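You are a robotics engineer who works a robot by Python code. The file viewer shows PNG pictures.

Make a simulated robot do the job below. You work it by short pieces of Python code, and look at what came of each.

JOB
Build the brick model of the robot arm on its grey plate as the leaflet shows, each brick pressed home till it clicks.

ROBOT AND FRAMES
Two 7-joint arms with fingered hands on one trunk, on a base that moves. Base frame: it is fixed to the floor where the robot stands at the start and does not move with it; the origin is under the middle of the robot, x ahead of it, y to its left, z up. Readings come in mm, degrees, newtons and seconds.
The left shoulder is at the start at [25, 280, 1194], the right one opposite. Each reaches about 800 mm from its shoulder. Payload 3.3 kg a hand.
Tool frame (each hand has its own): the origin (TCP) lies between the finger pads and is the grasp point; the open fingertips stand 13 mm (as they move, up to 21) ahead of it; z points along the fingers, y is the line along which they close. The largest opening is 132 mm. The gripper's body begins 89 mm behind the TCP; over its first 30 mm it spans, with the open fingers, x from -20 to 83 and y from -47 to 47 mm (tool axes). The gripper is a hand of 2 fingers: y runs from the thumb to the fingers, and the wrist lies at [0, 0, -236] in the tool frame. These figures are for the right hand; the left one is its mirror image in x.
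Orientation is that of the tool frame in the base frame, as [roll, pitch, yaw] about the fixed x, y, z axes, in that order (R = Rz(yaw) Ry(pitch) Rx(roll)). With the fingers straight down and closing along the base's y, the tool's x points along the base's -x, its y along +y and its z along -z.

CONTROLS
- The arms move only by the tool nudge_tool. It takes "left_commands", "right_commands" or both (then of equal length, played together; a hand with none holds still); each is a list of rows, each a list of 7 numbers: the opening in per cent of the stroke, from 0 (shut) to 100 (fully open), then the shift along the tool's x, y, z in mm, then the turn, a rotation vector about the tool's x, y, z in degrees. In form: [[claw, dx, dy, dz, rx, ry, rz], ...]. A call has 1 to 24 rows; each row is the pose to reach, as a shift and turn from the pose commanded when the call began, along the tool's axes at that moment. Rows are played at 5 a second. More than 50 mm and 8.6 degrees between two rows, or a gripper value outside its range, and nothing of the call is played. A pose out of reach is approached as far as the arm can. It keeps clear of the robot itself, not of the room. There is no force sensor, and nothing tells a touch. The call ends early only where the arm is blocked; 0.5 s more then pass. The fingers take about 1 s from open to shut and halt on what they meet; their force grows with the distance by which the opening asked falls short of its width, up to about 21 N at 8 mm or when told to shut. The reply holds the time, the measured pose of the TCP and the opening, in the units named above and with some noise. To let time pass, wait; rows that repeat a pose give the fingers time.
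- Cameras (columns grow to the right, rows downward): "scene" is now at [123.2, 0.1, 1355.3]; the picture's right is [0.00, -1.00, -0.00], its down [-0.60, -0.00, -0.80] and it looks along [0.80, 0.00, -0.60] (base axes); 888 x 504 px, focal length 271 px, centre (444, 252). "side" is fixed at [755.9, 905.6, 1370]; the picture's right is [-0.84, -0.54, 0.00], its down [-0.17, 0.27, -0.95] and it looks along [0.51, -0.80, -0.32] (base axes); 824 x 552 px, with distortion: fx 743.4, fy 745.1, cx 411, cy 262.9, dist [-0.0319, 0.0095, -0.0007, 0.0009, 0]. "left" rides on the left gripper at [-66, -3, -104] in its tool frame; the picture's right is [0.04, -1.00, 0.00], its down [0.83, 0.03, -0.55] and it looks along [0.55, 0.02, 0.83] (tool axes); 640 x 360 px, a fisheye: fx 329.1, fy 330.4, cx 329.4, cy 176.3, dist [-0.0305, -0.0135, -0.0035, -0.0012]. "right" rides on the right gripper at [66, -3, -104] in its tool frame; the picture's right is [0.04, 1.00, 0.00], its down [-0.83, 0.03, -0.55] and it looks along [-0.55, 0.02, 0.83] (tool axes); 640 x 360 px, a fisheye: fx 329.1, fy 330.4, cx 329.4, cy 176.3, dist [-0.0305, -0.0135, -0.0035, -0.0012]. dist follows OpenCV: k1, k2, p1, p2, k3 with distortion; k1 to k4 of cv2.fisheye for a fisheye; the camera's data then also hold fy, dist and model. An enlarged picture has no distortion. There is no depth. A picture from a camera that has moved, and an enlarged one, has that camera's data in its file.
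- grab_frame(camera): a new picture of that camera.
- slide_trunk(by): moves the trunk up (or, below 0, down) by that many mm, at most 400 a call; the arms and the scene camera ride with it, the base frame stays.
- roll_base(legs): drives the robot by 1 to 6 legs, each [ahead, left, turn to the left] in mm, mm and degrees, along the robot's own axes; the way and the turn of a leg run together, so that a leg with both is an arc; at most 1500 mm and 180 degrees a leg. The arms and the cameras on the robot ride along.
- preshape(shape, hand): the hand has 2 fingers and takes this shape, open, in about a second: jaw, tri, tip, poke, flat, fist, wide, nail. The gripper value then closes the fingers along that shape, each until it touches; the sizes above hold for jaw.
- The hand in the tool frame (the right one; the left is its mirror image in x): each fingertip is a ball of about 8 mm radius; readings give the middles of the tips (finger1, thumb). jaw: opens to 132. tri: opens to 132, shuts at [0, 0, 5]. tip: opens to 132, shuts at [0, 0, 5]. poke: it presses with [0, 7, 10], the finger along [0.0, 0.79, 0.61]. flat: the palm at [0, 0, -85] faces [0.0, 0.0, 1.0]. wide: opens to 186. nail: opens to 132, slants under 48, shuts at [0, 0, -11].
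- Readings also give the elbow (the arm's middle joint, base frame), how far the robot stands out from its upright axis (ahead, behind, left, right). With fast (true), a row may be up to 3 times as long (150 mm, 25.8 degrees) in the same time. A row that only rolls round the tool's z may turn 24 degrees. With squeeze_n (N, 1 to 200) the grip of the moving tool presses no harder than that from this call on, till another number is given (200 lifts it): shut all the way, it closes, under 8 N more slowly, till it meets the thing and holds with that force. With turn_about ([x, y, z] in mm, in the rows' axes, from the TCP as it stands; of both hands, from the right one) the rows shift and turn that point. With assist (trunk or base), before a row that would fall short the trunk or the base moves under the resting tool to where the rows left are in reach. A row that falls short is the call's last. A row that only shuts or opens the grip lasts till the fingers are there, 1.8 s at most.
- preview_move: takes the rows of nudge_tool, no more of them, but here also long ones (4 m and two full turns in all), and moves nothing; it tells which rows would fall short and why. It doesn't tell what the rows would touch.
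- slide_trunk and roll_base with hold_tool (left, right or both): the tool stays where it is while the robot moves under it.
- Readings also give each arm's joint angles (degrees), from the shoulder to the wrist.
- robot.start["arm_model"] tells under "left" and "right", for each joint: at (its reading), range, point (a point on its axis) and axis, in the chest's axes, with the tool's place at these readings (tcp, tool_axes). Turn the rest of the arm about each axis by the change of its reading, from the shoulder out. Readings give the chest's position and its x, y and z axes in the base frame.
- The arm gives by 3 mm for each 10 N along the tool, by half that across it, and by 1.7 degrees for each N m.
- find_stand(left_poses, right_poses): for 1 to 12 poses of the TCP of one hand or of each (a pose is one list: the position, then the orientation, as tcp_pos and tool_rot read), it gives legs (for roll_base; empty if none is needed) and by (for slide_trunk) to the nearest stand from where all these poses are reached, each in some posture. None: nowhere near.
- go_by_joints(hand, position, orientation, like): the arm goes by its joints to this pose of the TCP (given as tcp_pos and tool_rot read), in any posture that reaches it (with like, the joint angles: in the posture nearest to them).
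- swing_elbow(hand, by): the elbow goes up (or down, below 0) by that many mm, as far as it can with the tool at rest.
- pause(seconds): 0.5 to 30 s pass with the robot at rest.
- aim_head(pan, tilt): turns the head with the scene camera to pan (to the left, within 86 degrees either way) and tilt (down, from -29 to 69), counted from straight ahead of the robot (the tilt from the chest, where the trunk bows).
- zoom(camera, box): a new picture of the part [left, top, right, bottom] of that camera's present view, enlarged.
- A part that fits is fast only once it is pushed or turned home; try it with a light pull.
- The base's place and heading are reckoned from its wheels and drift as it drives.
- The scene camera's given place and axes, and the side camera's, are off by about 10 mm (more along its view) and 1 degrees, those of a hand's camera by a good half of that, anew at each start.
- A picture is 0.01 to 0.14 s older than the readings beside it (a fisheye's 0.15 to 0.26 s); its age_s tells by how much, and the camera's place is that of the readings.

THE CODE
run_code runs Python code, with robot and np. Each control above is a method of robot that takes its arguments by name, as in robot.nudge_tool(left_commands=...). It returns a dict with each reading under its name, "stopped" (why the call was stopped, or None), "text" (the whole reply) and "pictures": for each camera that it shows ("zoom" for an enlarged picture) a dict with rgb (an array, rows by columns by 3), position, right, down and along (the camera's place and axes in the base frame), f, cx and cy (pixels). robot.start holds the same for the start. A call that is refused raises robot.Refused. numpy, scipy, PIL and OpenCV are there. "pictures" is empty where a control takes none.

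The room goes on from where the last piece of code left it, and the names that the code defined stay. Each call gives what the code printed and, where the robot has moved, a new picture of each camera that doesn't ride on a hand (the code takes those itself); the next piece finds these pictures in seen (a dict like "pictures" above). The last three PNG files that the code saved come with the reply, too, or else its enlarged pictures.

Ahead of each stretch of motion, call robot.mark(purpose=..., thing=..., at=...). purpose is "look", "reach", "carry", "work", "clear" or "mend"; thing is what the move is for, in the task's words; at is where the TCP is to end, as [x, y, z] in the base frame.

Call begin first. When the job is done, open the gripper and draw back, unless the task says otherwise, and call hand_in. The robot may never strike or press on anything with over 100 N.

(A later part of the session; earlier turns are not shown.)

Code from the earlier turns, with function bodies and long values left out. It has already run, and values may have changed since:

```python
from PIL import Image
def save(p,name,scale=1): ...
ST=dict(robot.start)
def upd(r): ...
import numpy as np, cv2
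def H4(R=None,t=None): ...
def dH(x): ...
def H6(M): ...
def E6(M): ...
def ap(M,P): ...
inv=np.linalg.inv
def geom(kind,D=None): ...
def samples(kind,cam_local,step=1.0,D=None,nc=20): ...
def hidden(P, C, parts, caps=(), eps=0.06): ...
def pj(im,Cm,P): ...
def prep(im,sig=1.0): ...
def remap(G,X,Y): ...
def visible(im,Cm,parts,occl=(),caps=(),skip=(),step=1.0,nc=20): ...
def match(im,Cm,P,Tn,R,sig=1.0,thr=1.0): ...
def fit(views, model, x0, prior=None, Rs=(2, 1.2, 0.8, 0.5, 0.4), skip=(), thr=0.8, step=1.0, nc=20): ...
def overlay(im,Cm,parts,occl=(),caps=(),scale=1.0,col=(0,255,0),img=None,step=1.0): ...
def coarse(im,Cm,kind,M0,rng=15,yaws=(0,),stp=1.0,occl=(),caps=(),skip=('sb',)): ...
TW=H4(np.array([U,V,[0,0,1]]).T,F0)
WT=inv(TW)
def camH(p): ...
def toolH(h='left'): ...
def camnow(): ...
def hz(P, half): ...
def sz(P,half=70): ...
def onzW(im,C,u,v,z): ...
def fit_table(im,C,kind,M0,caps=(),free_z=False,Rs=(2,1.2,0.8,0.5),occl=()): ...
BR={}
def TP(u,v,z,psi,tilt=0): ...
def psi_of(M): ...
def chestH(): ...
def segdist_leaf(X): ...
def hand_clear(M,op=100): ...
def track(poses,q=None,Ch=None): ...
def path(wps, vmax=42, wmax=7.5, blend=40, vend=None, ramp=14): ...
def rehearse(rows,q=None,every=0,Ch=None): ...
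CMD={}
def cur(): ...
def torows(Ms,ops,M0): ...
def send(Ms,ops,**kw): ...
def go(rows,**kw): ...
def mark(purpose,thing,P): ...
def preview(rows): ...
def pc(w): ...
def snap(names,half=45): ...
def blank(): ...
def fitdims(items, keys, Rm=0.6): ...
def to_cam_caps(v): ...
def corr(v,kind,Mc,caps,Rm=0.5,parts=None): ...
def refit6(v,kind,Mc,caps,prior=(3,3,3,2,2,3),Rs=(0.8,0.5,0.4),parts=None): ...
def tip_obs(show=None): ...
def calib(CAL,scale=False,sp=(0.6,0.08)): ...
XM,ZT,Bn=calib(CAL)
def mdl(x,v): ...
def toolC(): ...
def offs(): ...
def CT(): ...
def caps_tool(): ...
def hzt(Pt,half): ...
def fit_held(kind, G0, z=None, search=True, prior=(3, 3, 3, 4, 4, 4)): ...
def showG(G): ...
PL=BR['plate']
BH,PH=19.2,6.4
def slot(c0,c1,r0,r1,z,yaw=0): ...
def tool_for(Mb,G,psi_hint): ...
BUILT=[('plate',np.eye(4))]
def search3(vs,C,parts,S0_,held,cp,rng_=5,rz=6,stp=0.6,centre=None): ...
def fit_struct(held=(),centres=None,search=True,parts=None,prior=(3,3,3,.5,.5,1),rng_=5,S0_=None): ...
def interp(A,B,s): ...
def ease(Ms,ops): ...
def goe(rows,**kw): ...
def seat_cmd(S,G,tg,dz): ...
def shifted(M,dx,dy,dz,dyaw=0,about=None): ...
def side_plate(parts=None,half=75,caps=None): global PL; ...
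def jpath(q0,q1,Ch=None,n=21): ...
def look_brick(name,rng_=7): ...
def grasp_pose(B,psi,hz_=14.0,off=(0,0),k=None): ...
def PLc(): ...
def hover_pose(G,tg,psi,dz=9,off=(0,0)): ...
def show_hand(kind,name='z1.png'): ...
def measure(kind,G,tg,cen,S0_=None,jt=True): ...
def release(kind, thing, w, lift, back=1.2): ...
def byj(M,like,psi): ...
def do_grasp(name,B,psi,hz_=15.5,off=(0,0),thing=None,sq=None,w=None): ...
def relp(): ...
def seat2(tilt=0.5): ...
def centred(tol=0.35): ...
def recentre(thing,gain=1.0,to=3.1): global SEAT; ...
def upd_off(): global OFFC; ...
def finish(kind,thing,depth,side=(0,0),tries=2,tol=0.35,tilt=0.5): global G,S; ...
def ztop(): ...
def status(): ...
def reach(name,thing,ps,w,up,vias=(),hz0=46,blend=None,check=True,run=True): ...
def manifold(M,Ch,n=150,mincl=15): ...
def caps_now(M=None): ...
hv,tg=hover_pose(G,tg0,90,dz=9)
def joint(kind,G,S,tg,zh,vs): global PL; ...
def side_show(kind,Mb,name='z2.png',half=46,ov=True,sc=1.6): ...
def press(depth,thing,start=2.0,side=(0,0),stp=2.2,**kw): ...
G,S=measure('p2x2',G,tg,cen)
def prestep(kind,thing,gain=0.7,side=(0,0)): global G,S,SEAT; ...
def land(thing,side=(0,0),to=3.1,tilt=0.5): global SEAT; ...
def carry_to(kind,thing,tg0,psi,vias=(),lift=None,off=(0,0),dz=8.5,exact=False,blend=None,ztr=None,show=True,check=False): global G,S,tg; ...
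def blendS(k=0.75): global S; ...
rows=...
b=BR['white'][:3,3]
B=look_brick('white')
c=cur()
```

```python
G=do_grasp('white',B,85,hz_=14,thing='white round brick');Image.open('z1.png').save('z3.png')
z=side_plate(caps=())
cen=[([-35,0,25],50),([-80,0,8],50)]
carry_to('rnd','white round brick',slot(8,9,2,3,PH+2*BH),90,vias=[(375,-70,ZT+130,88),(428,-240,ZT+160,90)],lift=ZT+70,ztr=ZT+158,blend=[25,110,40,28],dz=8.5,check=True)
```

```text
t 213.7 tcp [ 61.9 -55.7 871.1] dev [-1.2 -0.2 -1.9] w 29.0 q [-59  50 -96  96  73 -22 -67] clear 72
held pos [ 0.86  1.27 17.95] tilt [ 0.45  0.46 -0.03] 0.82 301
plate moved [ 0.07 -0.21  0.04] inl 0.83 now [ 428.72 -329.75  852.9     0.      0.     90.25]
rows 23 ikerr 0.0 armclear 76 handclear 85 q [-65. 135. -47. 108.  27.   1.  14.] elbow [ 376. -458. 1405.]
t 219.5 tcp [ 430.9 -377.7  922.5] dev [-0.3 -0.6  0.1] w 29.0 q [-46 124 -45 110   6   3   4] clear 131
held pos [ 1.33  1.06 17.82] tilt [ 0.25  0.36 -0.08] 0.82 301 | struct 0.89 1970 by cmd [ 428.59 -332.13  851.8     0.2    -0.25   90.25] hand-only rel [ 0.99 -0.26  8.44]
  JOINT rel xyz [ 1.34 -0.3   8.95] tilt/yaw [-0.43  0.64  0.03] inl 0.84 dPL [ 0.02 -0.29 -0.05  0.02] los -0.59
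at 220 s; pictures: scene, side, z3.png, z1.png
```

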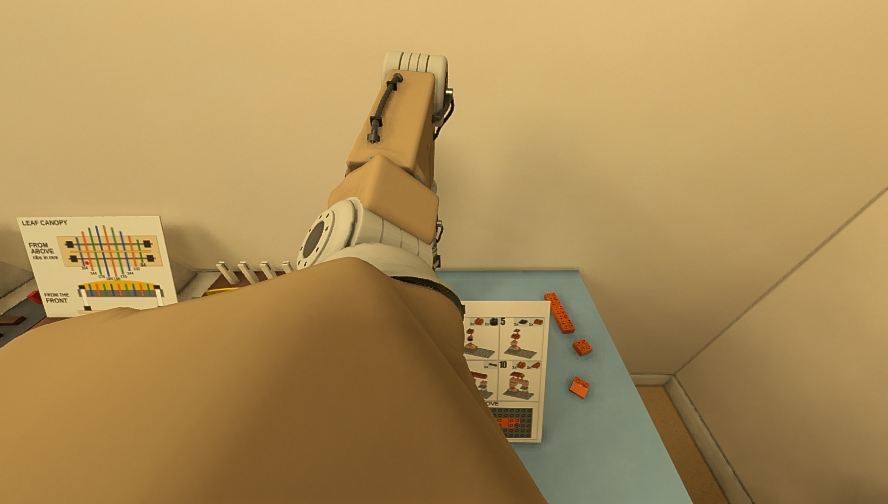

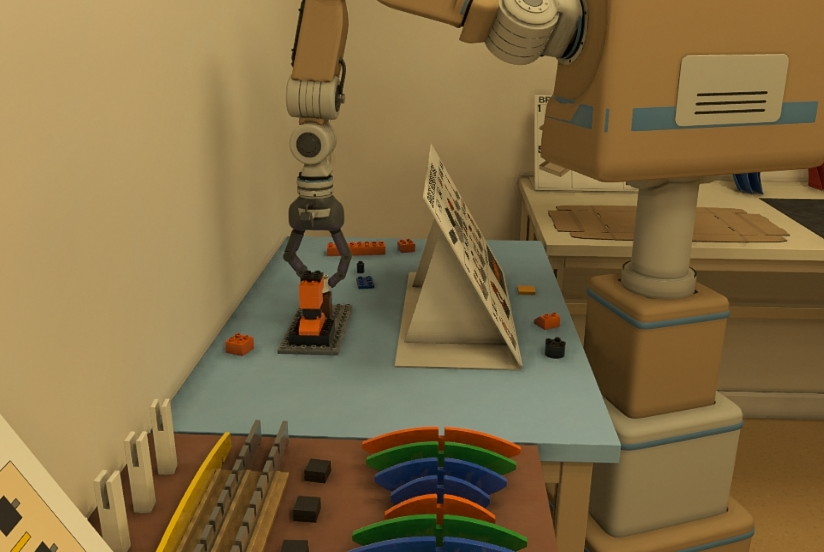

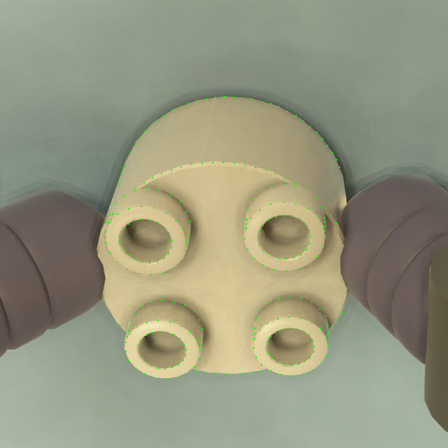

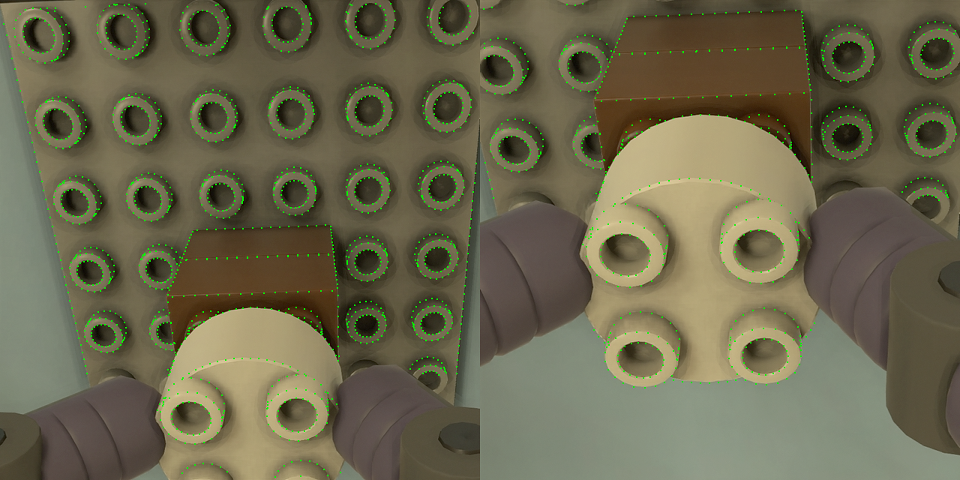

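```python
blendS(0.6);finish('rnd','white round brick',6.5)
```

```text
prior - seen [0.05 1.17]
t 221.1 tcp [ 429.4 -378.8  917.1] dev [ 0.1  0.6 -0.3] w 29.0 q [-48 123 -42 109   4   3   4] clear 130
held pos [ 1.49  1.03 17.61] tilt [ 0.28  0.87 -0.1 ] 0.81 301 | struct 0.88 1893 by cmd [ 428.57 -332.26  851.13    0.37    0.03   90.3 ] hand-only rel [0.11 0.15 3.23]
  JOINT rel xyz [0.38 0.11 3.61] tilt/yaw [-0.4   0.55 -0.04] inl 0.85 dPL [ 0.11 -0.13  0.08  0.  ] los -0.47
t 222.6 tcp [ 429.6 -379.4  917. ] dev [ 0.3  0.6 -0.2] w 28.9 q [-48 123 -42 109   4   3   4] clear 130
held pos [ 1.43  0.96 17.56] tilt [ 0.22  0.58 -0.1 ] 0.81 300 | struct 0.88 1912 by cmd [ 428.7  -332.57  851.2     0.39    0.03   90.33] hand-only rel [0.1  0.15 3.2 ]
  JOINT rel xyz [0.34 0.1  3.52] tilt/yaw [-0.35  0.29 -0.03] inl 0.85 dPL [ 0.28 -0.64 -0.03  0.01] los -0.41
t 223.9 tcp [ 429.7 -378.8  917.4] dev [-0.7  0.6 -0.6] w 28.8 q [-48 123 -42 109   4   3   4] clear 130
held pos [ 1.36  1.   17.49] tilt [ 0.27  0.56 -0.04] 0.82 301 | struct 0.87 1896 by cmd [ 428.79 -332.93  851.15    0.38    0.11   90.25] hand-only rel [0.12 0.11 3.27]
  JOINT rel xyz [0.33 0.07 3.54] tilt/yaw [-0.41  0.19  0.  ] inl 0.84 dPL [-0.02 -0.4  -0.08  0.03] los -0.33
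t 225.6 tcp [ 430.4 -378.3  913. ] dev [-1.2 -0.2 -5.8] w 29.2 q [-46 120 -40 107   0   3   3] clear 128
held pos [ 1.44  1.18 16.04] tilt [-0.08  0.76 -0.09] 0.8 302 | struct 0.87 1810 by cmd [ 428.6  -332.94  846.32    0.43    0.08   90.27] hand-only rel [ 0.07  0.12 -0.03]
  JOINT rel xyz [0.24 0.09 0.21] tilt/yaw [-0.07  0.39  0.03] inl 0.83 dPL [ 0.01  0.   -0.01  0.03] los -0.32
at 226 s; pictures: scene, side, z2.png
```

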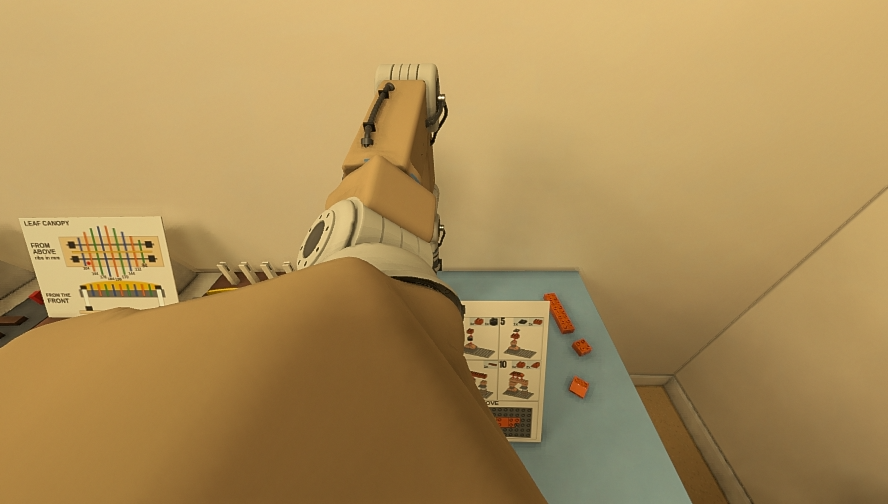

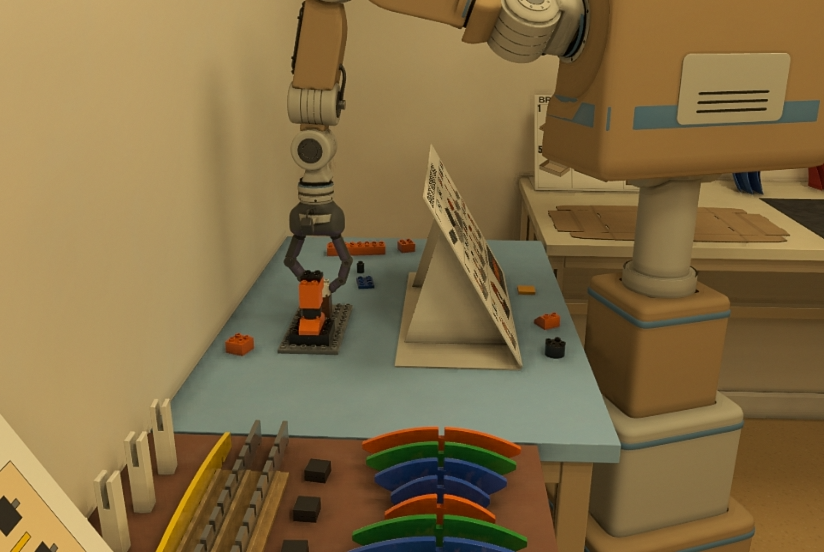

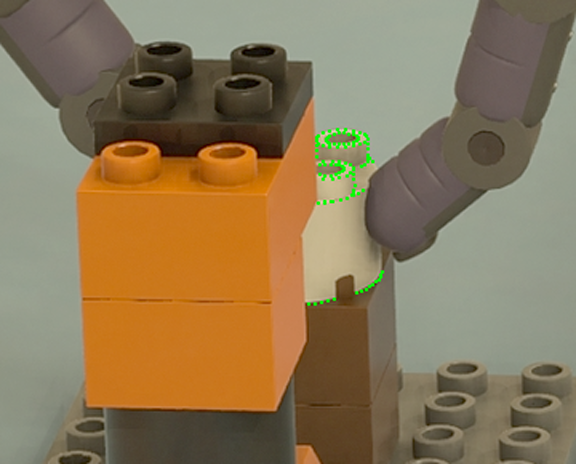

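```python
def centred(tol=0.35):
    e,w=relp();l=np.hypot(*e[:2]);return abs(w[2])<0.9 and ((l<tol and e[2]<4.15) or (l<0.7 and e[2]<3.9))
OFFC=np.array([-0.2,-1.7,-1.5])
release('rnd','white round brick',46,40)
c=cur();b=BR['blue'][:3,3];gpt=ap(BR['blue'],[-7.5,0,0])+OFFC*[1,1,0]
go(path([c,[c[0],c[1],ZT+98,c[3],c[4]],[c[0]-8,c[1]-35,ZT+104,c[3]+2,c[4]]],blend=10,vend=20))
r=upd(robot.preshape(shape='nail',hand='left'));CMD['op']=100;o=pc(42);c=cur();c[4]=o
rows=path([c,[gpt[0]+10,gpt[1],ZT+75,102,o],[gpt[0],gpt[1],ZT+50,102,o],[gpt[0],gpt[1],ZT+30,102,o]],blend=[40,10],vend=10,vmax=30,wmax=6);rehearse(rows)
mark('reach','thin blue 2x3 plate',[gpt[0],gpt[1],ZT-3]);goe(rows);status();print(ST['left_fingertips']);B=look_brick('blue')
c=cur();rehearse(path([c,[c[0],c[1],ZT-5,c[3],c[4]]]))
z=sz([340,-560,ZT+50],80);save((255*(z['rgb'][:,100:760]/255.)**0.7).astype(np.uint8),'z2.png')
```

```text
rows 9 ikerr 38.0 armclear 76 handclear 78 q [-65. 123.  13. 104. -32.   0.  31.] elbow [ 389. -432. 1387.]
t 233.8 tcp [ 372.4 -559.2  882.8] dev [0.1 0.9 0.1] w 40.6 q [ 49  69 -73  96 -69 -16  14] clear 70
[[-0.2, 28.2, -10.5], [-0.2, -29.0, -11.8]]
blue inl 0.9 526 by cmd [ 370.51 -550.88  851.69   -0.07    0.32  102.09] stored [ 371.86 -549.91  852.9   102.06]
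rows 3 ikerr 0.0 armclear 71 handclear 84 q [ 46.  65. -75.  89. -63. -17.   9.] elbow [ 384. -382. 1247.]
at 234 s; pictures: scene, side, z1.png, z2.png
```

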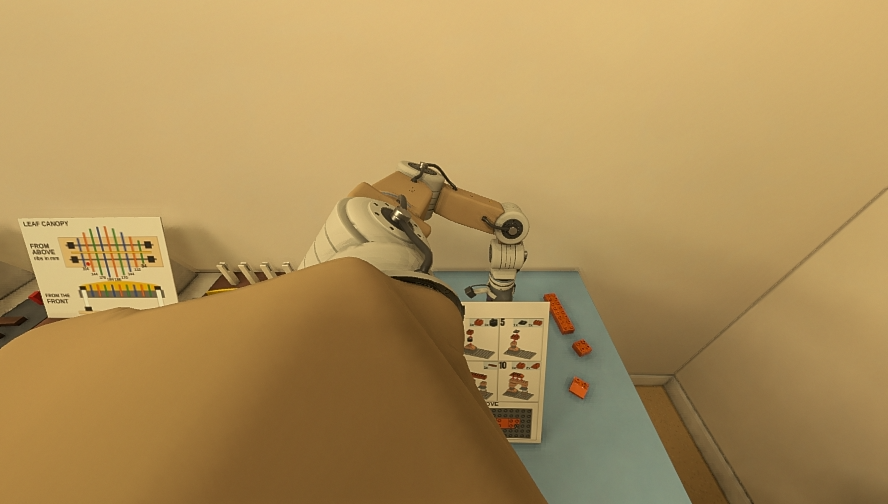

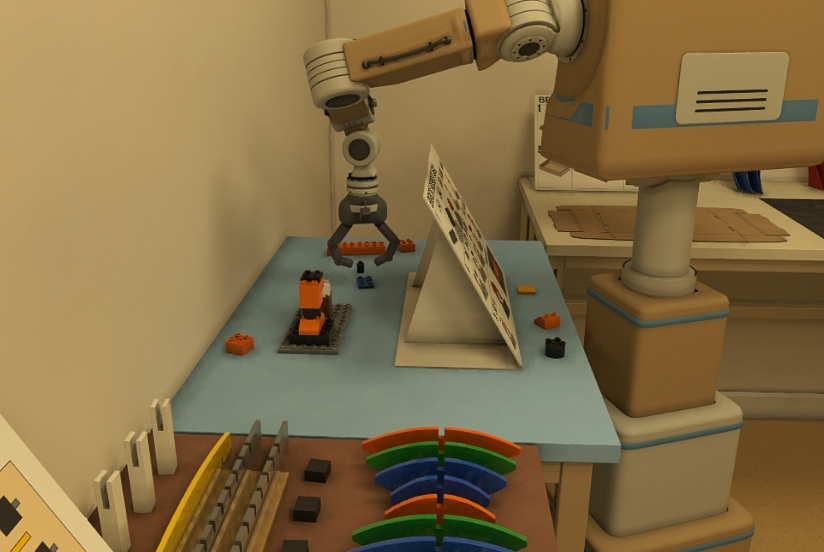

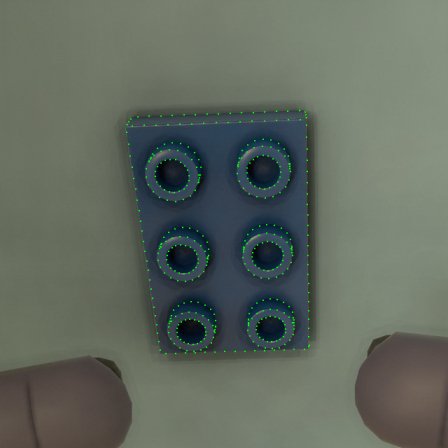

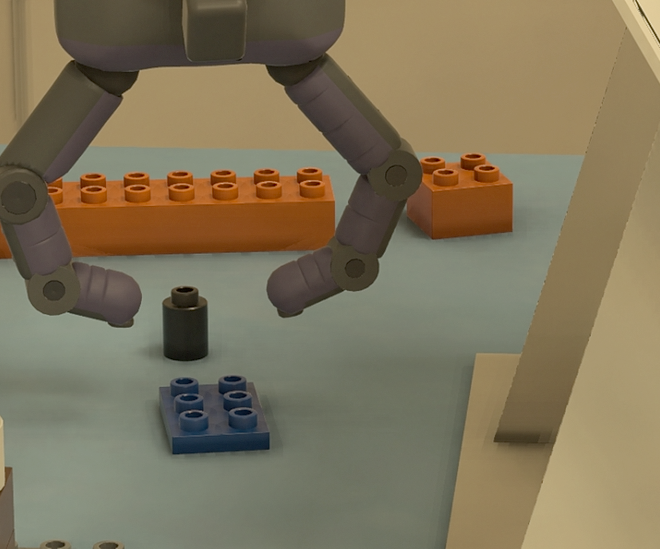

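```python
G=do_grasp('blue',B,102,hz_=-7.8,off=(-7.8,0),thing='thin blue 2x3 plate',sq=5);print(ST['left_fingertips'])
c=cur();mark('carry','thin blue 2x3 plate',[428,-378,ZT+64])
goe(path([c,[c[0],c[1],c[2]+16,c[3],0]],vmax=8,ramp=8,vend=8));status();camnow();print(ST['left_fingertips'])
G,info,z=fit_held('p2x3',G);print(showG(G),info['inl'])
save(cv2.resize(overlay(z,CT(),[('p2x3',G)],caps=caps_tool(),step=2),(448,448),interpolation=cv2.INTER_AREA),'z1.png')
z=sz([372,-555,ZT+15],46);save((255*(z['rgb'][150:400,250:580]/255.)**0.6).astype(np.uint8),'z2.png',2)
```

```text
t 236.3 tcp [ 371.9 -556.9  849.9] dev [-1.7 -0.1 -1. ] w 26.8 q [ 45  66 -75  90 -63 -17  10] clear 73
held pos [-7.03 -1.62 -2.32] tilt [-0.04  0.46 -0.06] 0.87 470
[[-0.2, 18.9, -12.5], [0.0, -22.6, -12.0]]
t 237.4 tcp [ 371.7 -557.8  865. ] dev [-0.8  0.3 -0.1] w 25.0 q [ 47  68 -74  93 -66 -17  12] clear 69
[[-0.8, 18.9, -10.9], [0.0, -23.1, -11.5]]
pos [-6.9  -1.95 -0.77] tilt [ 0.24  1.03 -0.25] 0.86
at 237 s; pictures: scene, side, z1.png, z2.png
```

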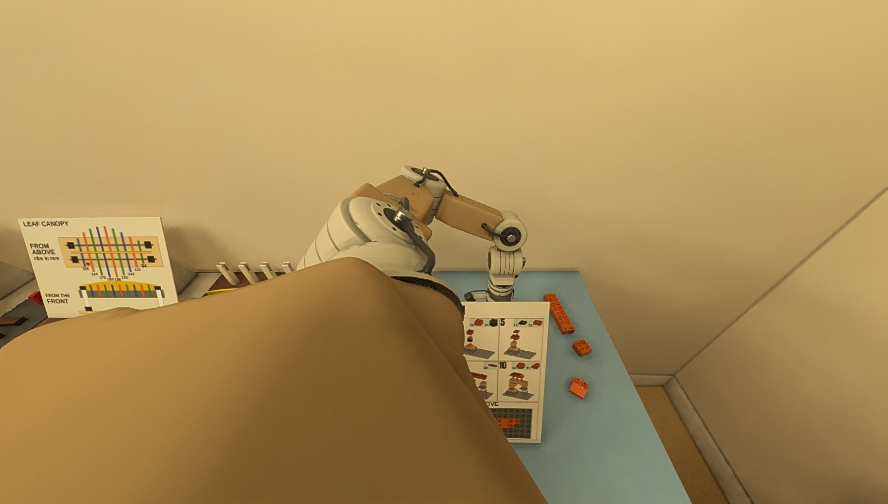

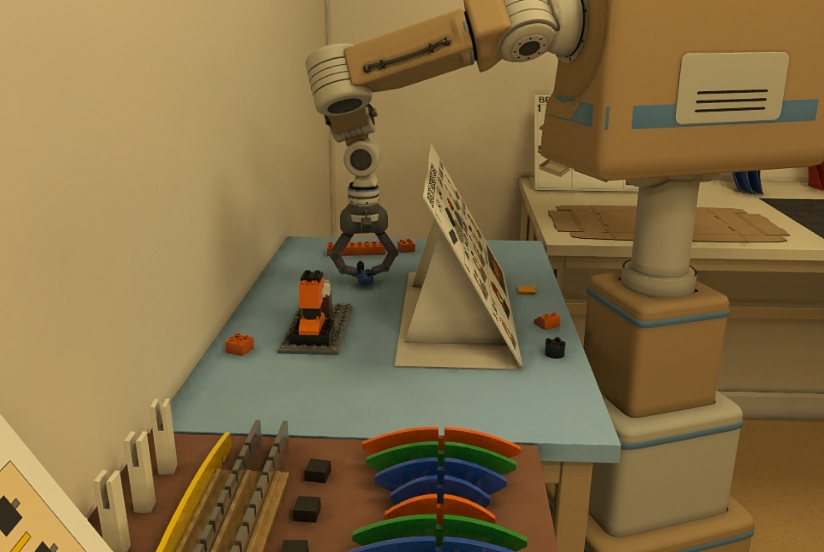

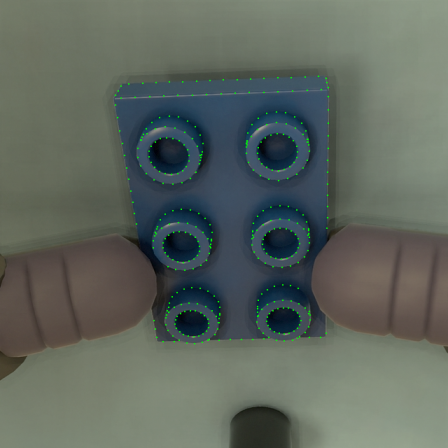

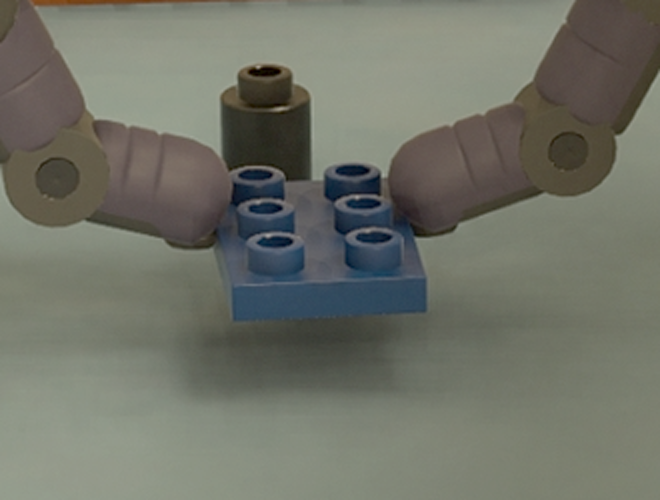

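```python
cen=[([-35,0,40],50),([-80,0,8],55)]
carry_to('p2x3','thin blue 2x3 plate',slot(7,9,2,3,PH+3*BH),90,lift=ZT+90,ztr=ZT+92,blend=[55,14],dz=8.5,check=True)
blendS(0.6);land('thin blue 2x3 plate');G,S=measure('p2x3',G,tg,cen);z=side_show('p2x3',tg)
```

```text
rows 12 ikerr 0.0 armclear 69 handclear 75 q [ 40. 102. -85. 108. -45.  -3. -15.] elbow [ 376. -248. 1371.]
t 240.5 tcp [ 427.5 -379.7  922.7] dev [-0.1 -0.4  0.4] w 23.8 q [ 43 103 -87 108 -46  -4 -15] clear 126
held pos [-6.94 -1.76 -0.22] tilt [-0.76  0.38 -0.38] 0.83 460 | struct 0.91 2045 by cmd [ 428.38 -333.1   851.28    0.34    0.36   90.14] hand-only rel [-0.22  0.05  7.82]
  JOINT rel xyz [-0.   -0.03  8.19] tilt/yaw [ 0.46 -0.01  0.15] inl 0.86 dPL [-0.01  0.02 -0.02  0.06] los -0.41
  prior - seen [ 0.21 -0.2 ]
t 242.0 tcp [ 426.6 -380.7  918.1] dev [ 0.7  0.5 -0.1] w 24.1 q [ 42 102 -87 108 -45  -4 -15] clear 124
held pos [-6.93 -1.8  -0.28] tilt [-0.64  0.52 -0.35] 0.83 460 | struct 0.91 1952 by cmd [ 428.95 -333.33  850.89    0.09    0.31   89.91] hand-only rel [-0.09  0.05  3.2 ]
  JOINT rel xyz [0.05 0.02 3.43] tilt/yaw [0.37 0.17 0.18] inl 0.86 dPL [-0.42 -0.6  -0.11  0.04] los -0.26
at 242 s; pictures: scene, side, z1.png, z2.png
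```

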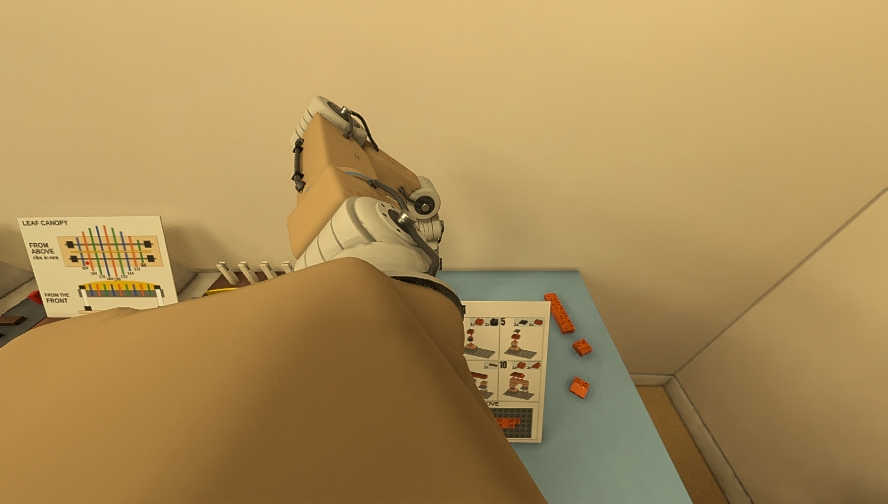

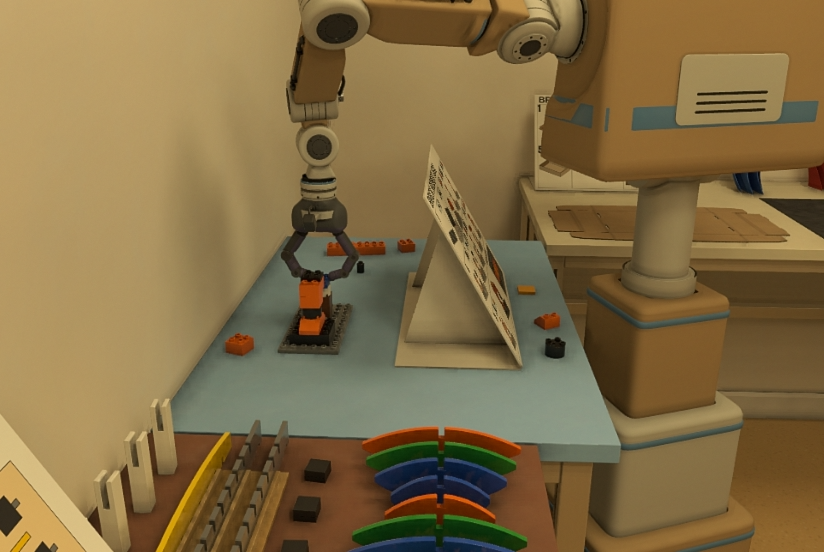

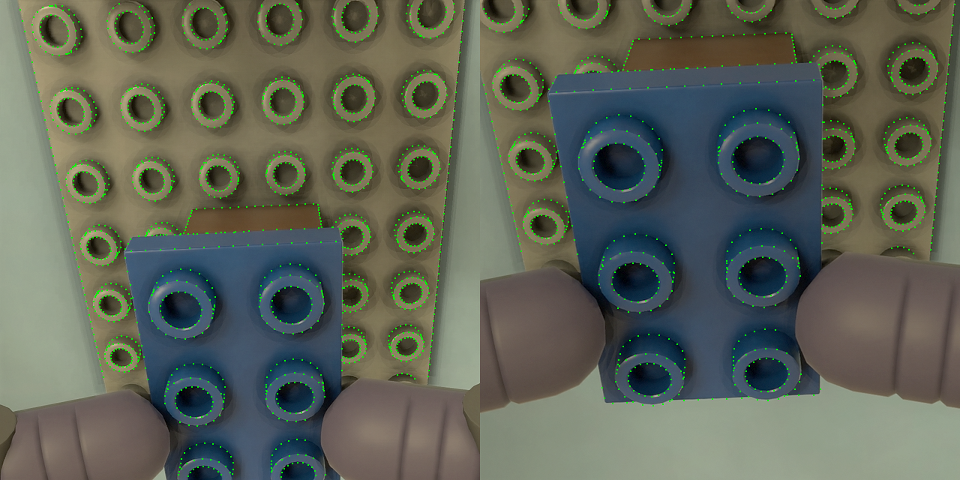

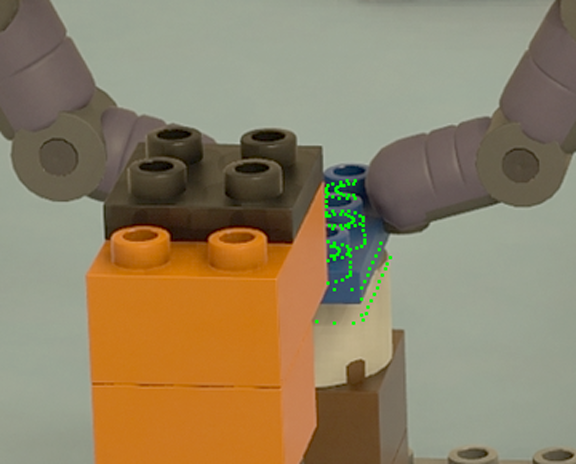

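```python
press(6.3,'thin blue 2x3 plate',squeeze_n=14);G,S=measure('p2x3',G,tg,cen);z=side_show('p2x3',tg)
Ch=chestH();print(E6(Ch))
for nm,P,ps in [('brndB',(41,-258,872),111),('slopeC',(40,-372,872),118.5),('tile',(60,-529,850),90)]:
  for dz in (0,70,130):
    Q,El,cl=manifold(TP(*P,ps),H4(None,[0,0,dz])@Ch,200,-50);o_=np.argsort(-cl);print(nm,dz,len(Q))
    for i in o_[[0,len(o_)//3,2*len(o_)//3]] if len(Q) else []: print('    ',np.round(Q[i]),np.round(El[i]),round(cl[i]))
  Mb=TW@TP(*P,ps);print(robot.find_stand(left_poses=[[float(x) for x in E6(Mb)]])['text'])
```

```text
t 243.7 tcp [ 426.6 -381.2  912.7] dev [ 1.2  0.4 -4.1] w 26.3 q [ 42 101 -88 107 -44  -4 -16] clear 125
held pos [-6.93 -1.31 -1.83] tilt [-0.44  0.63 -0.25] 0.84 459 | struct 0.91 1798 by cmd [ 428.3  -333.16  846.62    0.22    0.21   89.84] hand-only rel [-0.13 -0.01 -0.29]
  JOINT rel xyz [ 0.08 -0.07  0.04] tilt/yaw [0.02 0.38 0.16] inl 0.85 dPL [-0.    0.05 -0.01  0.05] los -0.37
[-162.42 -443.28 1342.7    -0.02    0.31  -70.18]
brndB 0 66
     [114. 145. 122. 135.  69. -46. -96.] [ 169. -101. 1227.] 100
     [-63.  37. -62. 135.  73. -46. -96.] [ 177. -107. 1218.] 87
     [124. 141. 108. 135.  80. -47. -95.] [ 192. -122. 1200.] 60
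brndB 70 104
     [-63.  32. -45. 119.  42. -46. -75.] [ 159. -108. 1279.] 129
     [-53.  39. -62. 118.  52. -49. -68.] [ 199. -134. 1256.] 94
     [ -17.   43. -112.  116.   76.  -57.  -53.] [ 249. -227. 1196.] 11
brndB 130 90
     [-55.  30. -45. 104.  30. -43. -62.] [ 157. -128. 1305.] 129
     [-25.  43. -91. 103.  44. -52. -36.] [ 238. -209. 1262.] 69
     [   3.   38. -132.  102.   49.  -61.  -10.] [ 257. -304. 1229.] 37
legs: []
by: 0.0
slopeC 0 77
     [ -59.  -21.  -25.  141.   82.  -58. -166.] [ -76. -198. 1184.] 130
     [-50.   9.  -7. 141. -82. -89.  12.] [  78. -156. 1138.] 63
     [ -6.  49. -83. 140. -15. -91.  19.] [ 290. -277. 1132.] -44
slopeC 70 131
     [ -52.    8.  -36.  123.   57.  -62. -106.] [  58. -152. 1216.] 130
     [  46.    5. -144.  122.  -66.  -66.  133.] [ 183. -541. 1194.] 37
     [  14.   43. -102.  124.  -30.  -78.   47.] [ 290. -350. 1186.] -8
slopeC 130 116
     [-46.  14. -34. 108.  30. -58. -74.] [  96. -163. 1259.] 130
     [  42.   16. -145.  108.  -28.  -63.   87.] [ 226. -501. 1245.] 61
     [168. 140.  99. 109.  17. -67. -13.] [ 247. -261. 1238.] 44
legs: []
by: 0.0
tile 0 54
     [  82.    1. -145.  124.  -44.  -35.   92.] [ 193. -634. 1277.] 96
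     [ -25.  -17.    5.  123.  -68. -104.  -54.] [  -2. -301. 1078.] 50
     [  58.   21. -111.  122.  -79.  -42.   83.] [ 259. -557. 1187.] 2
tile 70 95
     [  69.    5. -145.  108.  -39.  -36.   76.] [ 206. -606. 1285.] 90
     [-20.  13. -27. 109. -23. -85. -57.] [ 130. -277. 1135.] 49
     [-10.  11. -22. 102. -82. -84.  -5.] [ 139. -326. 1125.] 36
tile 130 100
     [-20.   6. -31.  93.  17. -73. -95.] [  97. -285. 1191.] 101
     [-18.  10. -33.  94.   6. -73. -82.] [ 116. -287. 1191.] 89
     [-10.  19. -40.  93. -25. -72. -43.] [ 169. -311. 1192.] 46
legs: []
by: 0.0
at 244 s; pictures: scene, side, z2.png
```

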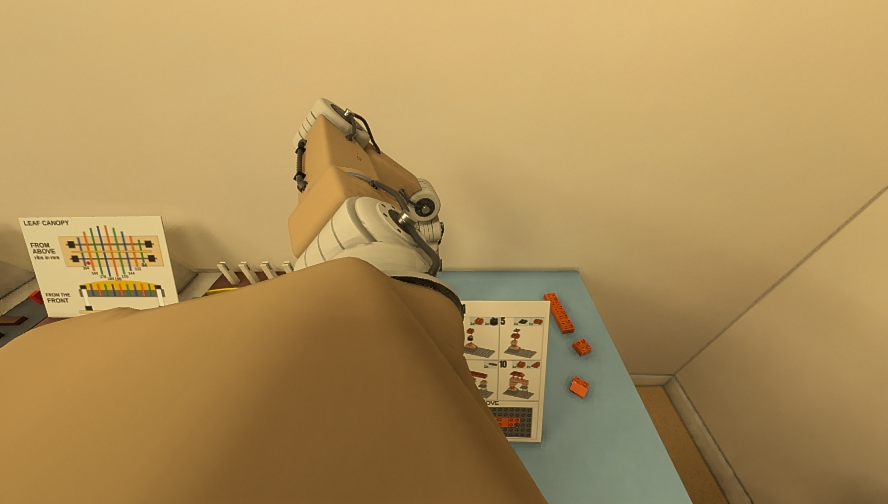

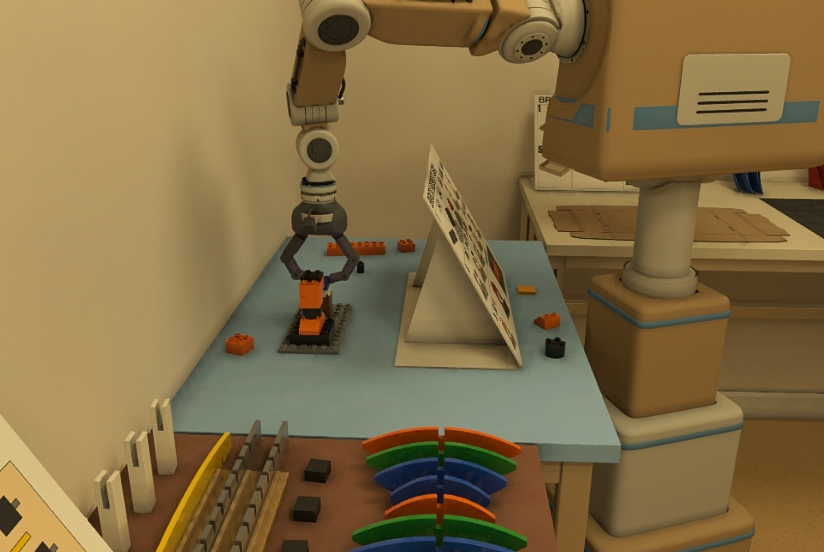

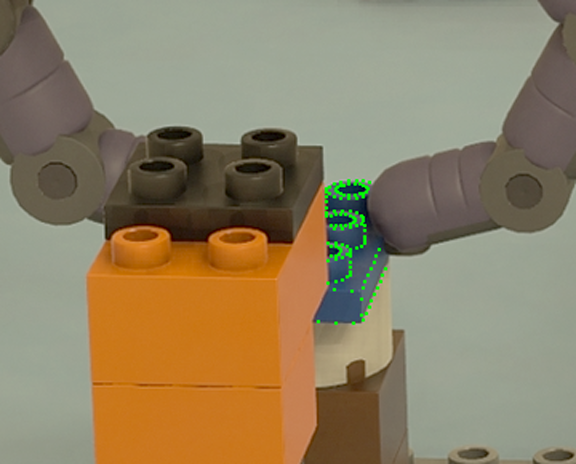

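```python
release('p2x3','thin blue 2x3 plate',44,110)
def trunk(by,**kw):
    z0=np.array(ST['left_tcp_pos']);r=upd(robot.slide_trunk(by=by,**kw))
    extra=[l for l in r['text'].split('\n') if not l.startswith(('clock','left_','right_','trunk','robot x','stands','chest','head','left joints allow'))]
    if extra: print('!!',extra)
    if not kw.get('hold_tool'): CMD['M']=H4(None,[0,0,by])@CMD['M']
    print('trunk',ST['trunk travel left (down, up)'],'tool moved',np.array(ST['left_tcp_pos'])-z0,'chest',E6(chestH()));status()
b=BR['brndB'][:3,3];mark('reach','second black round brick',[b[0],b[1],ZT+19])
trunk(110)
r=upd(robot.preshape(shape='jaw',hand='left'));CMD['op']=100
c=cur();o=pc(46);c[4]=o
rows=path([c,[425,-240,c[2]-10,92,o],[375,-75,ZT+120,97,o],[50,-85,ZT+65,108,o],[b[0],b[1],ZT+50,111.4,o],[b[0],b[1],ZT+42,111.4,o]],blend=[40,110,70,8],vend=10);rehearse(rows,every=3)
preview(np.vstack([rows,[b[0],b[1],ZT+17,111.4,o,0]]));blank()
```

```text
trunk [-735.0, 26.0] tool moved [  1.8   0.3 109.2] chest [-160.66 -444.03 1453.9    -0.12    0.17  -70.19]
t 247.1 tcp [ 428.3 -379.6 1022.8] dev [-0.4 -1.2  0.9] w 43.2 q [ 17 102 -69 108 -37  -3 -13] clear 134
rows 22 ikerr 0.0 armclear 36 handclear 36 q [  -6.   41. -125.  112.   71.  -61.  -38.] elbow [ 255. -265. 1221.]
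    [ 427. -367. 1023.   90.] [ 16. 103. -71. 107. -35.  -2. -14.] 0 133
    [ 425. -260. 1015.   92.] [ 12. 108. -94. 104.  -8.   4. -20.] 0 142
    [ 396. -146.  990.   95.] [   9.   99. -125.   92.   25.    6.  -17.] 0 135
    [306. -81. 962.  99.] [  -5.   77. -144.   86.   58.  -11.   -8.] 0 98
    [188. -81. 941. 103.] [ -16.   62. -141.   93.   71.  -28.  -18.] 0 94
    [ 72. -97. 921. 107.] [ -24.   44. -134.   92.   79.  -42.  -28.] 0 72
    [  44. -207.  907.  110.] [ -13.   41. -128.  108.   79.  -54.  -41.] 0 45
    [  41. -258.  895.  111.] [  -6.   41. -125.  112.   71.  -61.  -38.] 0 36
preview: every row is in reach
at 248 s; pictures: scene, side
```

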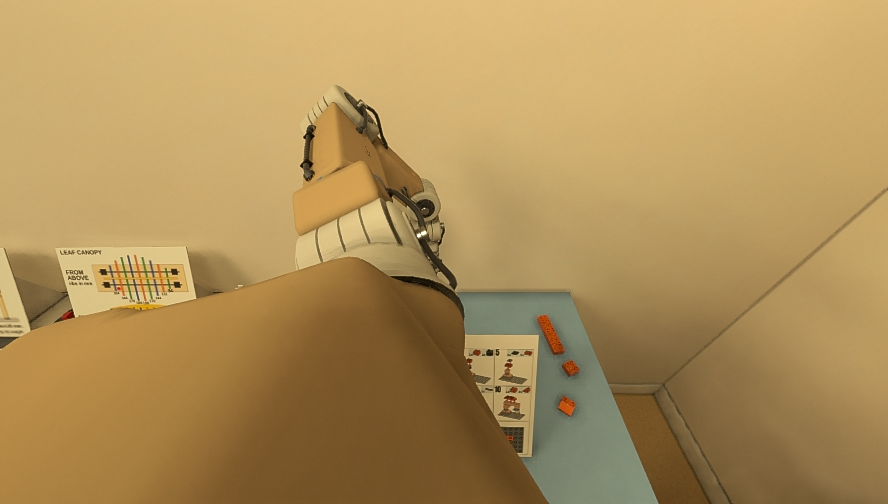

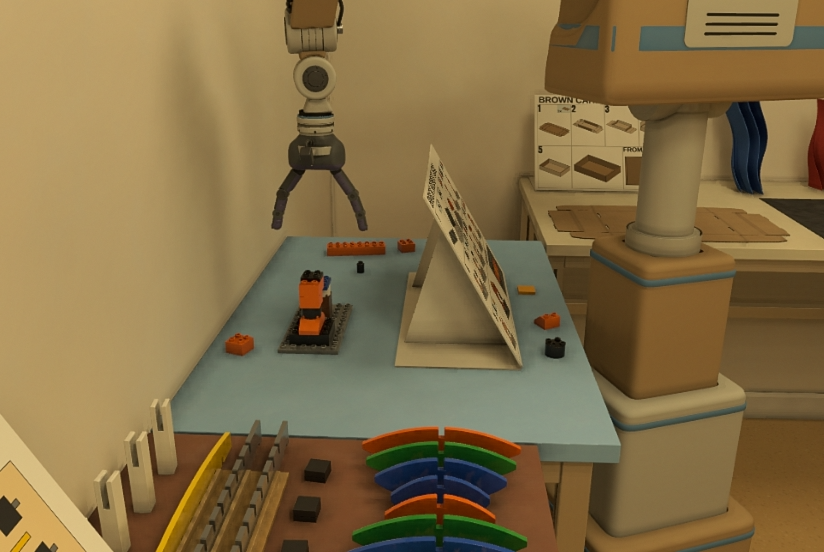

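```python
rows=path([c,[425,-240,c[2]-10,92,o],[375,-75,ZT+120,97,o],[110,-85,ZT+75,106,o],[55,-130,ZT+62,108,o]],blend=[40,110,40],vend=16)
go(rows,squeeze_n=200);status();print(ap(WT,ST['left_elbow']))
r2=path([cur(),[b[0],b[1],ZT+50,111.4,o],[b[0],b[1],ZT+16,111.4,o]],blend=[8],vend=10);rehearse(r2,every=2)
Q,El,cl=manifold(CMD['M'],chestH(),200,-50);o_=np.argsort(Q[:,0])
for i in o_[np.linspace(0,len(o_)-1,12).astype(int)]: print('    ',np.round(Q[i]),np.round(El[i]),round(cl[i]))
blank()
```

```text
t 252.5 tcp [  54.  -129.5  915.7] dev [-0.8  0.8 -0.8] w 45.7 q [ -34   47 -111   98   70  -38  -40] clear 95
[ 241.78 -175.32 1278.1 ]
rows 7 ikerr 0.0 armclear 49 handclear 24 q [ -19.   44. -101.  107.   52.  -55.  -35.] elbow [ 249. -225. 1239.]
    [  54. -142.  914.  108.] [ -33.   47. -111.  102.   69.  -40.  -41.] 0 92
    [  47. -203.  908.  110.] [ -27.   47. -107.  110.   68.  -48.  -47.] 0 76
    [  41. -258.  895.  111.] [ -21.   45. -103.  113.   63.  -56.  -46.] 0 59
    [  41. -258.  869.  111.] [ -19.   44. -101.  107.   52.  -55.  -35.] 0 49
     [-64.  45. -64. 103.  49. -27. -53.] [ 217. -115. 1343.] 149
     [-59.  47. -71. 102.  52. -28. -51.] [ 225. -123. 1334.] 148
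     [-43.  48. -97. 101.  64. -34. -44.] [ 243. -156. 1298.] 115
     [ -26.   45. -123.   99.   75.  -42.  -36.] [ 246. -192. 1261.] 77
     [ -20.   42. -135.   97.   80.  -46.  -33.] [ 241. -211. 1243.] 59
     [ -0. -10. 144.  97.  81. -98.  44.] [  65. -352. 1164.] 75
     [  0. -10. 145.  98.  78. -98.  45.] [  66. -354. 1164.] 75
     [101. 145. 143. 104.  32. -21. -64.] [ 168.  -85. 1383.] 149
     [112. 136. 122. 103.  45. -26. -55.] [ 209. -108. 1353.] 149
     [149. 133.  65.  99.  71. -39. -39.] [ 247. -180. 1273.] 89
     [155. 135.  55.  98.  75. -43. -36.] [ 245. -194. 1259.] 74
     [162. 139.  42.  97.  82. -48. -32.] [ 239. -216. 1239.] 54
at 252 s; pictures: scene, side
```

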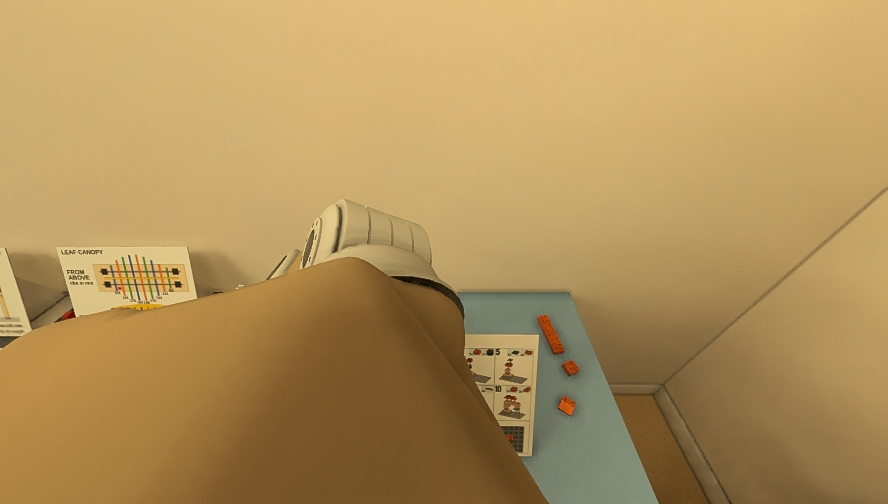

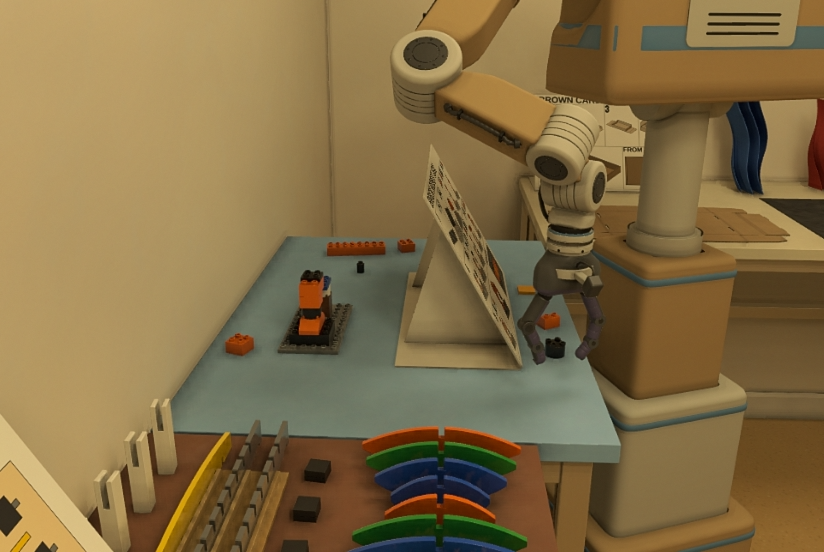

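```python
import inspect
status()
print(BR)
print(BUILT)
print(PL)
```

```text
t 252.5 tcp [  54.  -129.5  915.7] dev [-0.8  0.8 -0.8] w 45.7 q [ -34   47 -111   98   70  -38  -40] clear 95
{'b2x4B': array([[  -0.82,   -0.57,    0.  ,  454.54],
       [   0.57,   -0.82,    0.  , -500.02],
       [   0.  ,    0.  ,    1.  ,  852.9 ],
       [   0.  ,    0.  ,    0.  ,    1.  ]]), 'blue': array([[  -0.21,   -0.98,    0.  ,  371.86],
       [   0.98,   -0.21,    0.  , -549.91],
       [   0.  ,    0.  ,    1.  ,  852.9 ],
       [   0.  ,    0.  ,    0.  ,    1.  ]]), 'b1x1': array([[   0.99,    0.13,    0.  ,  389.02],
       [  -0.13,    0.99,   -0.  , -620.13],
       [  -0.  ,    0.  ,    1.  ,  852.9 ],
       [   0.  ,    0.  ,    0.  ,    1.  ]]), 'brownA': array([[   0.35,   -0.94,    0.  ,  458.5 ],
       [   0.94,    0.35,    0.  , -658.75],
       [   0.  ,    0.  ,    1.  ,  852.9 ],
       [   0.  ,    0.  ,    0.  ,    1.  ]]), 'slopeD': array([[  -0.82,   -0.58,    0.  ,  204.67],
       [   0.58,   -0.82,    0.  , -730.08],
       [   0.  ,    0.  ,    1.  ,  852.9 ],
       [   0.  ,    0.  ,    0.  ,    1.  ]]), 'bplate': array([[   0.99,   -0.15,    0.  ,  115.  ],
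       [   0.15,    0.99,    0.  , -708.5 ],
       [   0.  ,    0.  ,    1.  ,  852.9 ],
       [   0.  ,    0.  ,    0.  ,    1.  ]]), 'tile': array([[   1. ,    0. ,    0. ,   60. ],
       [   0. ,    1. ,    0. , -529. ],
       [   0. ,    0. ,    1. ,  852.9],
       [   0. ,    0. ,    0. ,    1. ]]), 'slopeC': array([[   0.49,    0.87,    0.  ,   42.42],
       [  -0.87,    0.49,    0.  , -365.65],
       [   0.  ,    0.  ,    1.  ,  853.  ],
       [   0.  ,    0.  ,    0.  ,    1.  ]]), 'o2x8': array([[   0.99,   -0.15,    0.  ,  412.81],
       [   0.15,    0.99,    0.  , -742.71],
       [   0.  ,    0.  ,    1.  ,  852.9 ],
       [   0.  ,    0.  ,    0.  ,    1.  ]]), 'o2x2C': array([[   0.93,   -0.37,    0.  ,  303.83],
       [   0.37,    0.93,    0.  , -771.04],
       [   0.  ,    0.  ,    1.  ,  852.9 ],
       [   0.  ,    0.  ,    0.  ,    1.  ]]), 'brownB': array([[   0.48,   -0.88,    0.  ,  127.  ],
       [   0.88,    0.48,    0.  , -812.  ],
       [   0.  ,    0.  ,    1.  ,  852.9 ],
       [   0.  ,    0.  ,    0.  ,    1.  ]]), 'plate': array([[  -0.01,   -1.  ,    0.  ,  428.06],
       [   1.  ,   -0.01,    0.  , -330.59],
       [   0.  ,    0.  ,    1.  ,  852.9 ],
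       [   0.  ,    0.  ,    0.  ,    1.  ]]), 'slopeA': array([[ -0.71,  -0.7 ,   0.  , 489.79],
       [  0.7 ,  -0.71,   0.  , -71.14],
       [  0.  ,   0.  ,   1.  , 852.9 ],
       [  0.  ,   0.  ,   0.  ,   1.  ]]), 'o2x3': array([[   0.8 ,   -0.6 ,    0.  ,  484.87],
       [   0.6 ,    0.8 ,    0.  , -153.71],
       [   0.  ,    0.  ,    1.  ,  852.9 ],
       [   0.  ,    0.  ,    0.  ,    1.  ]]), 'o2x2A': array([[   0.35,   -0.94,    0.  ,  537.93],
       [   0.94,    0.35,    0.  , -241.88],
       [   0.  ,    0.  ,    1.  ,  852.9 ],
       [   0.  ,    0.  ,    0.  ,    1.  ]]), 'b2x4A': array([[ -0.21,  -0.98,   0.  , 410.72],
       [  0.98,  -0.21,   0.  , -87.57],
       [  0.  ,   0.  ,   1.  , 852.9 ],
       [  0.  ,   0.  ,   0.  ,   1.  ]]), 'o2x2B': array([[  0.3 ,  -0.95,   0.  , 286.17],
       [  0.95,   0.3 ,   0.  , -89.39],
       [  0.  ,   0.  ,   1.  , 852.9 ],
       [  0.  ,   0.  ,   0.  ,   1.  ]]), 'brndA': array([[  0.92,  -0.39,   0.  , 204.61],
       [  0.39,   0.92,   0.  , -86.52],
       [  0.  ,   0.  ,   1.  , 852.9 ],
       [  0.  ,   0.  ,   0.  ,   1.  ]]), 'slopeB': array([[ -0.07,   1.  ,   0.  , 120.74],
       [ -1.  ,  -0.07,   0.  , -66.59],
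       [  0.  ,   0.  ,   1.  , 852.9 ],
       [  0.  ,   0.  ,   0.  ,   1.  ]]), 'white': array([[  0.09,  -1.  ,   0.  ,  59.6 ],
       [  1.  ,   0.09,   0.  , -56.63],
       [  0.  ,   0.  ,   1.  , 852.9 ],
       [  0.  ,   0.  ,   0.  ,   1.  ]]), 'brndB': array([[   0.93,   -0.37,    0.  ,   41.29],
       [   0.37,    0.93,    0.  , -258.38],
       [   0.  ,    0.  ,    1.  ,  852.9 ],
       [   0.  ,    0.  ,    0.  ,    1.  ]])}
[('plate', array([[1., 0., 0., 0.],
       [0., 1., 0., 0.],
       [0., 0., 1., 0.],
       [0., 0., 0., 1.]])), ('2x4', array([[ 1. ,  0. ,  0. , 48. ],
       [ 0. ,  1. ,  0. , 16. ],
       [ 0. ,  0. ,  1. ,  6.4],
       [ 0. ,  0. ,  0. ,  1. ]])), ('2x4', array([[  1. ,   0. ,   0. ,  48. ],
       [  0. ,   1. ,   0. , -16. ],
       [  0. ,   0. ,   1. ,   6.4],
       [  0. ,   0. ,   0. ,   1. ]])), ('slope', array([[-1. , -0. ,  0. , 32. ],
       [ 0. , -1. ,  0. ,  0. ],
       [ 0. ,  0. ,  1. , 25.6],
       [ 0. ,  0. ,  0. ,  1. ]])), ('slope', array([[ 1. ,  0. ,  0. , 64. ],
       [ 0. ,  1. ,  0. ,  0. ],
       [ 0. ,  0. ,  1. , 25.6],
       [ 0. ,  0. ,  0. ,  1. ]])), ('rnd', array([[-0. ,  1. ,  0. , 48. ],
       [-1. , -0. ,  0. ,  0. ],
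       [ 0. ,  0. ,  1. , 44.8],
       [ 0. ,  0. ,  0. ,  1. ]])), ('2x2', array([[ 1.,  0.,  0., 48.],
       [ 0.,  1.,  0.,  0.],
       [ 0.,  0.,  1., 64.],
       [ 0.,  0.,  0.,  1.]])), ('2x3', array([[ 1. ,  0. ,  0. , 40. ],
       [ 0. ,  1. ,  0. ,  0. ],
       [ 0. ,  0. ,  1. , 83.2],
       [ 0. ,  0. ,  0. ,  1. ]])), ('p2x2', array([[ -0. ,   1. ,   0. ,  32. ],
       [ -1. ,  -0. ,   0. ,   0. ],
       [  0. ,   0. ,   1. , 102.4],
       [  0. ,   0. ,   0. ,   1. ]])), ('2x2', array([[  0. ,  -1. ,   0. , -48. ],
       [  1. ,   0. ,   0. ,   0. ],
       [  0. ,   0. ,   1. ,   6.4],
       [  0. ,   0. ,   0. ,   1. ]])), ('2x2', array([[ -0. ,   1. ,   0. , -48. ],
       [ -1. ,  -0. ,   0. ,   0. ],
       [  0. ,   0. ,   1. ,  25.6],
       [  0. ,   0. ,   0. ,   1. ]])), ('rnd', array([[  1. ,   0. ,   0. , -48. ],
       [  0. ,   1. ,   0. ,   0. ],
       [  0. ,   0. ,   1. ,  44.8],
       [  0. ,   0. ,   0. ,   1. ]])), ('p2x3', array([[  1.,   0.,   0., -40.],
       [  0.,   1.,   0.,   0.],
       [  0.,   0.,   1.,  64.],
       [  0.,   0.,   0.,   1.]]))]
[[  -0.     -1.      0.    428.69]
 [   1.     -0.      0.   -331.75]
 [   0.      0.      1.    852.9 ]
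 [   0.      0.      0.      1.  ]]
at 252 s; pictures: none, as the robot has not moved
```

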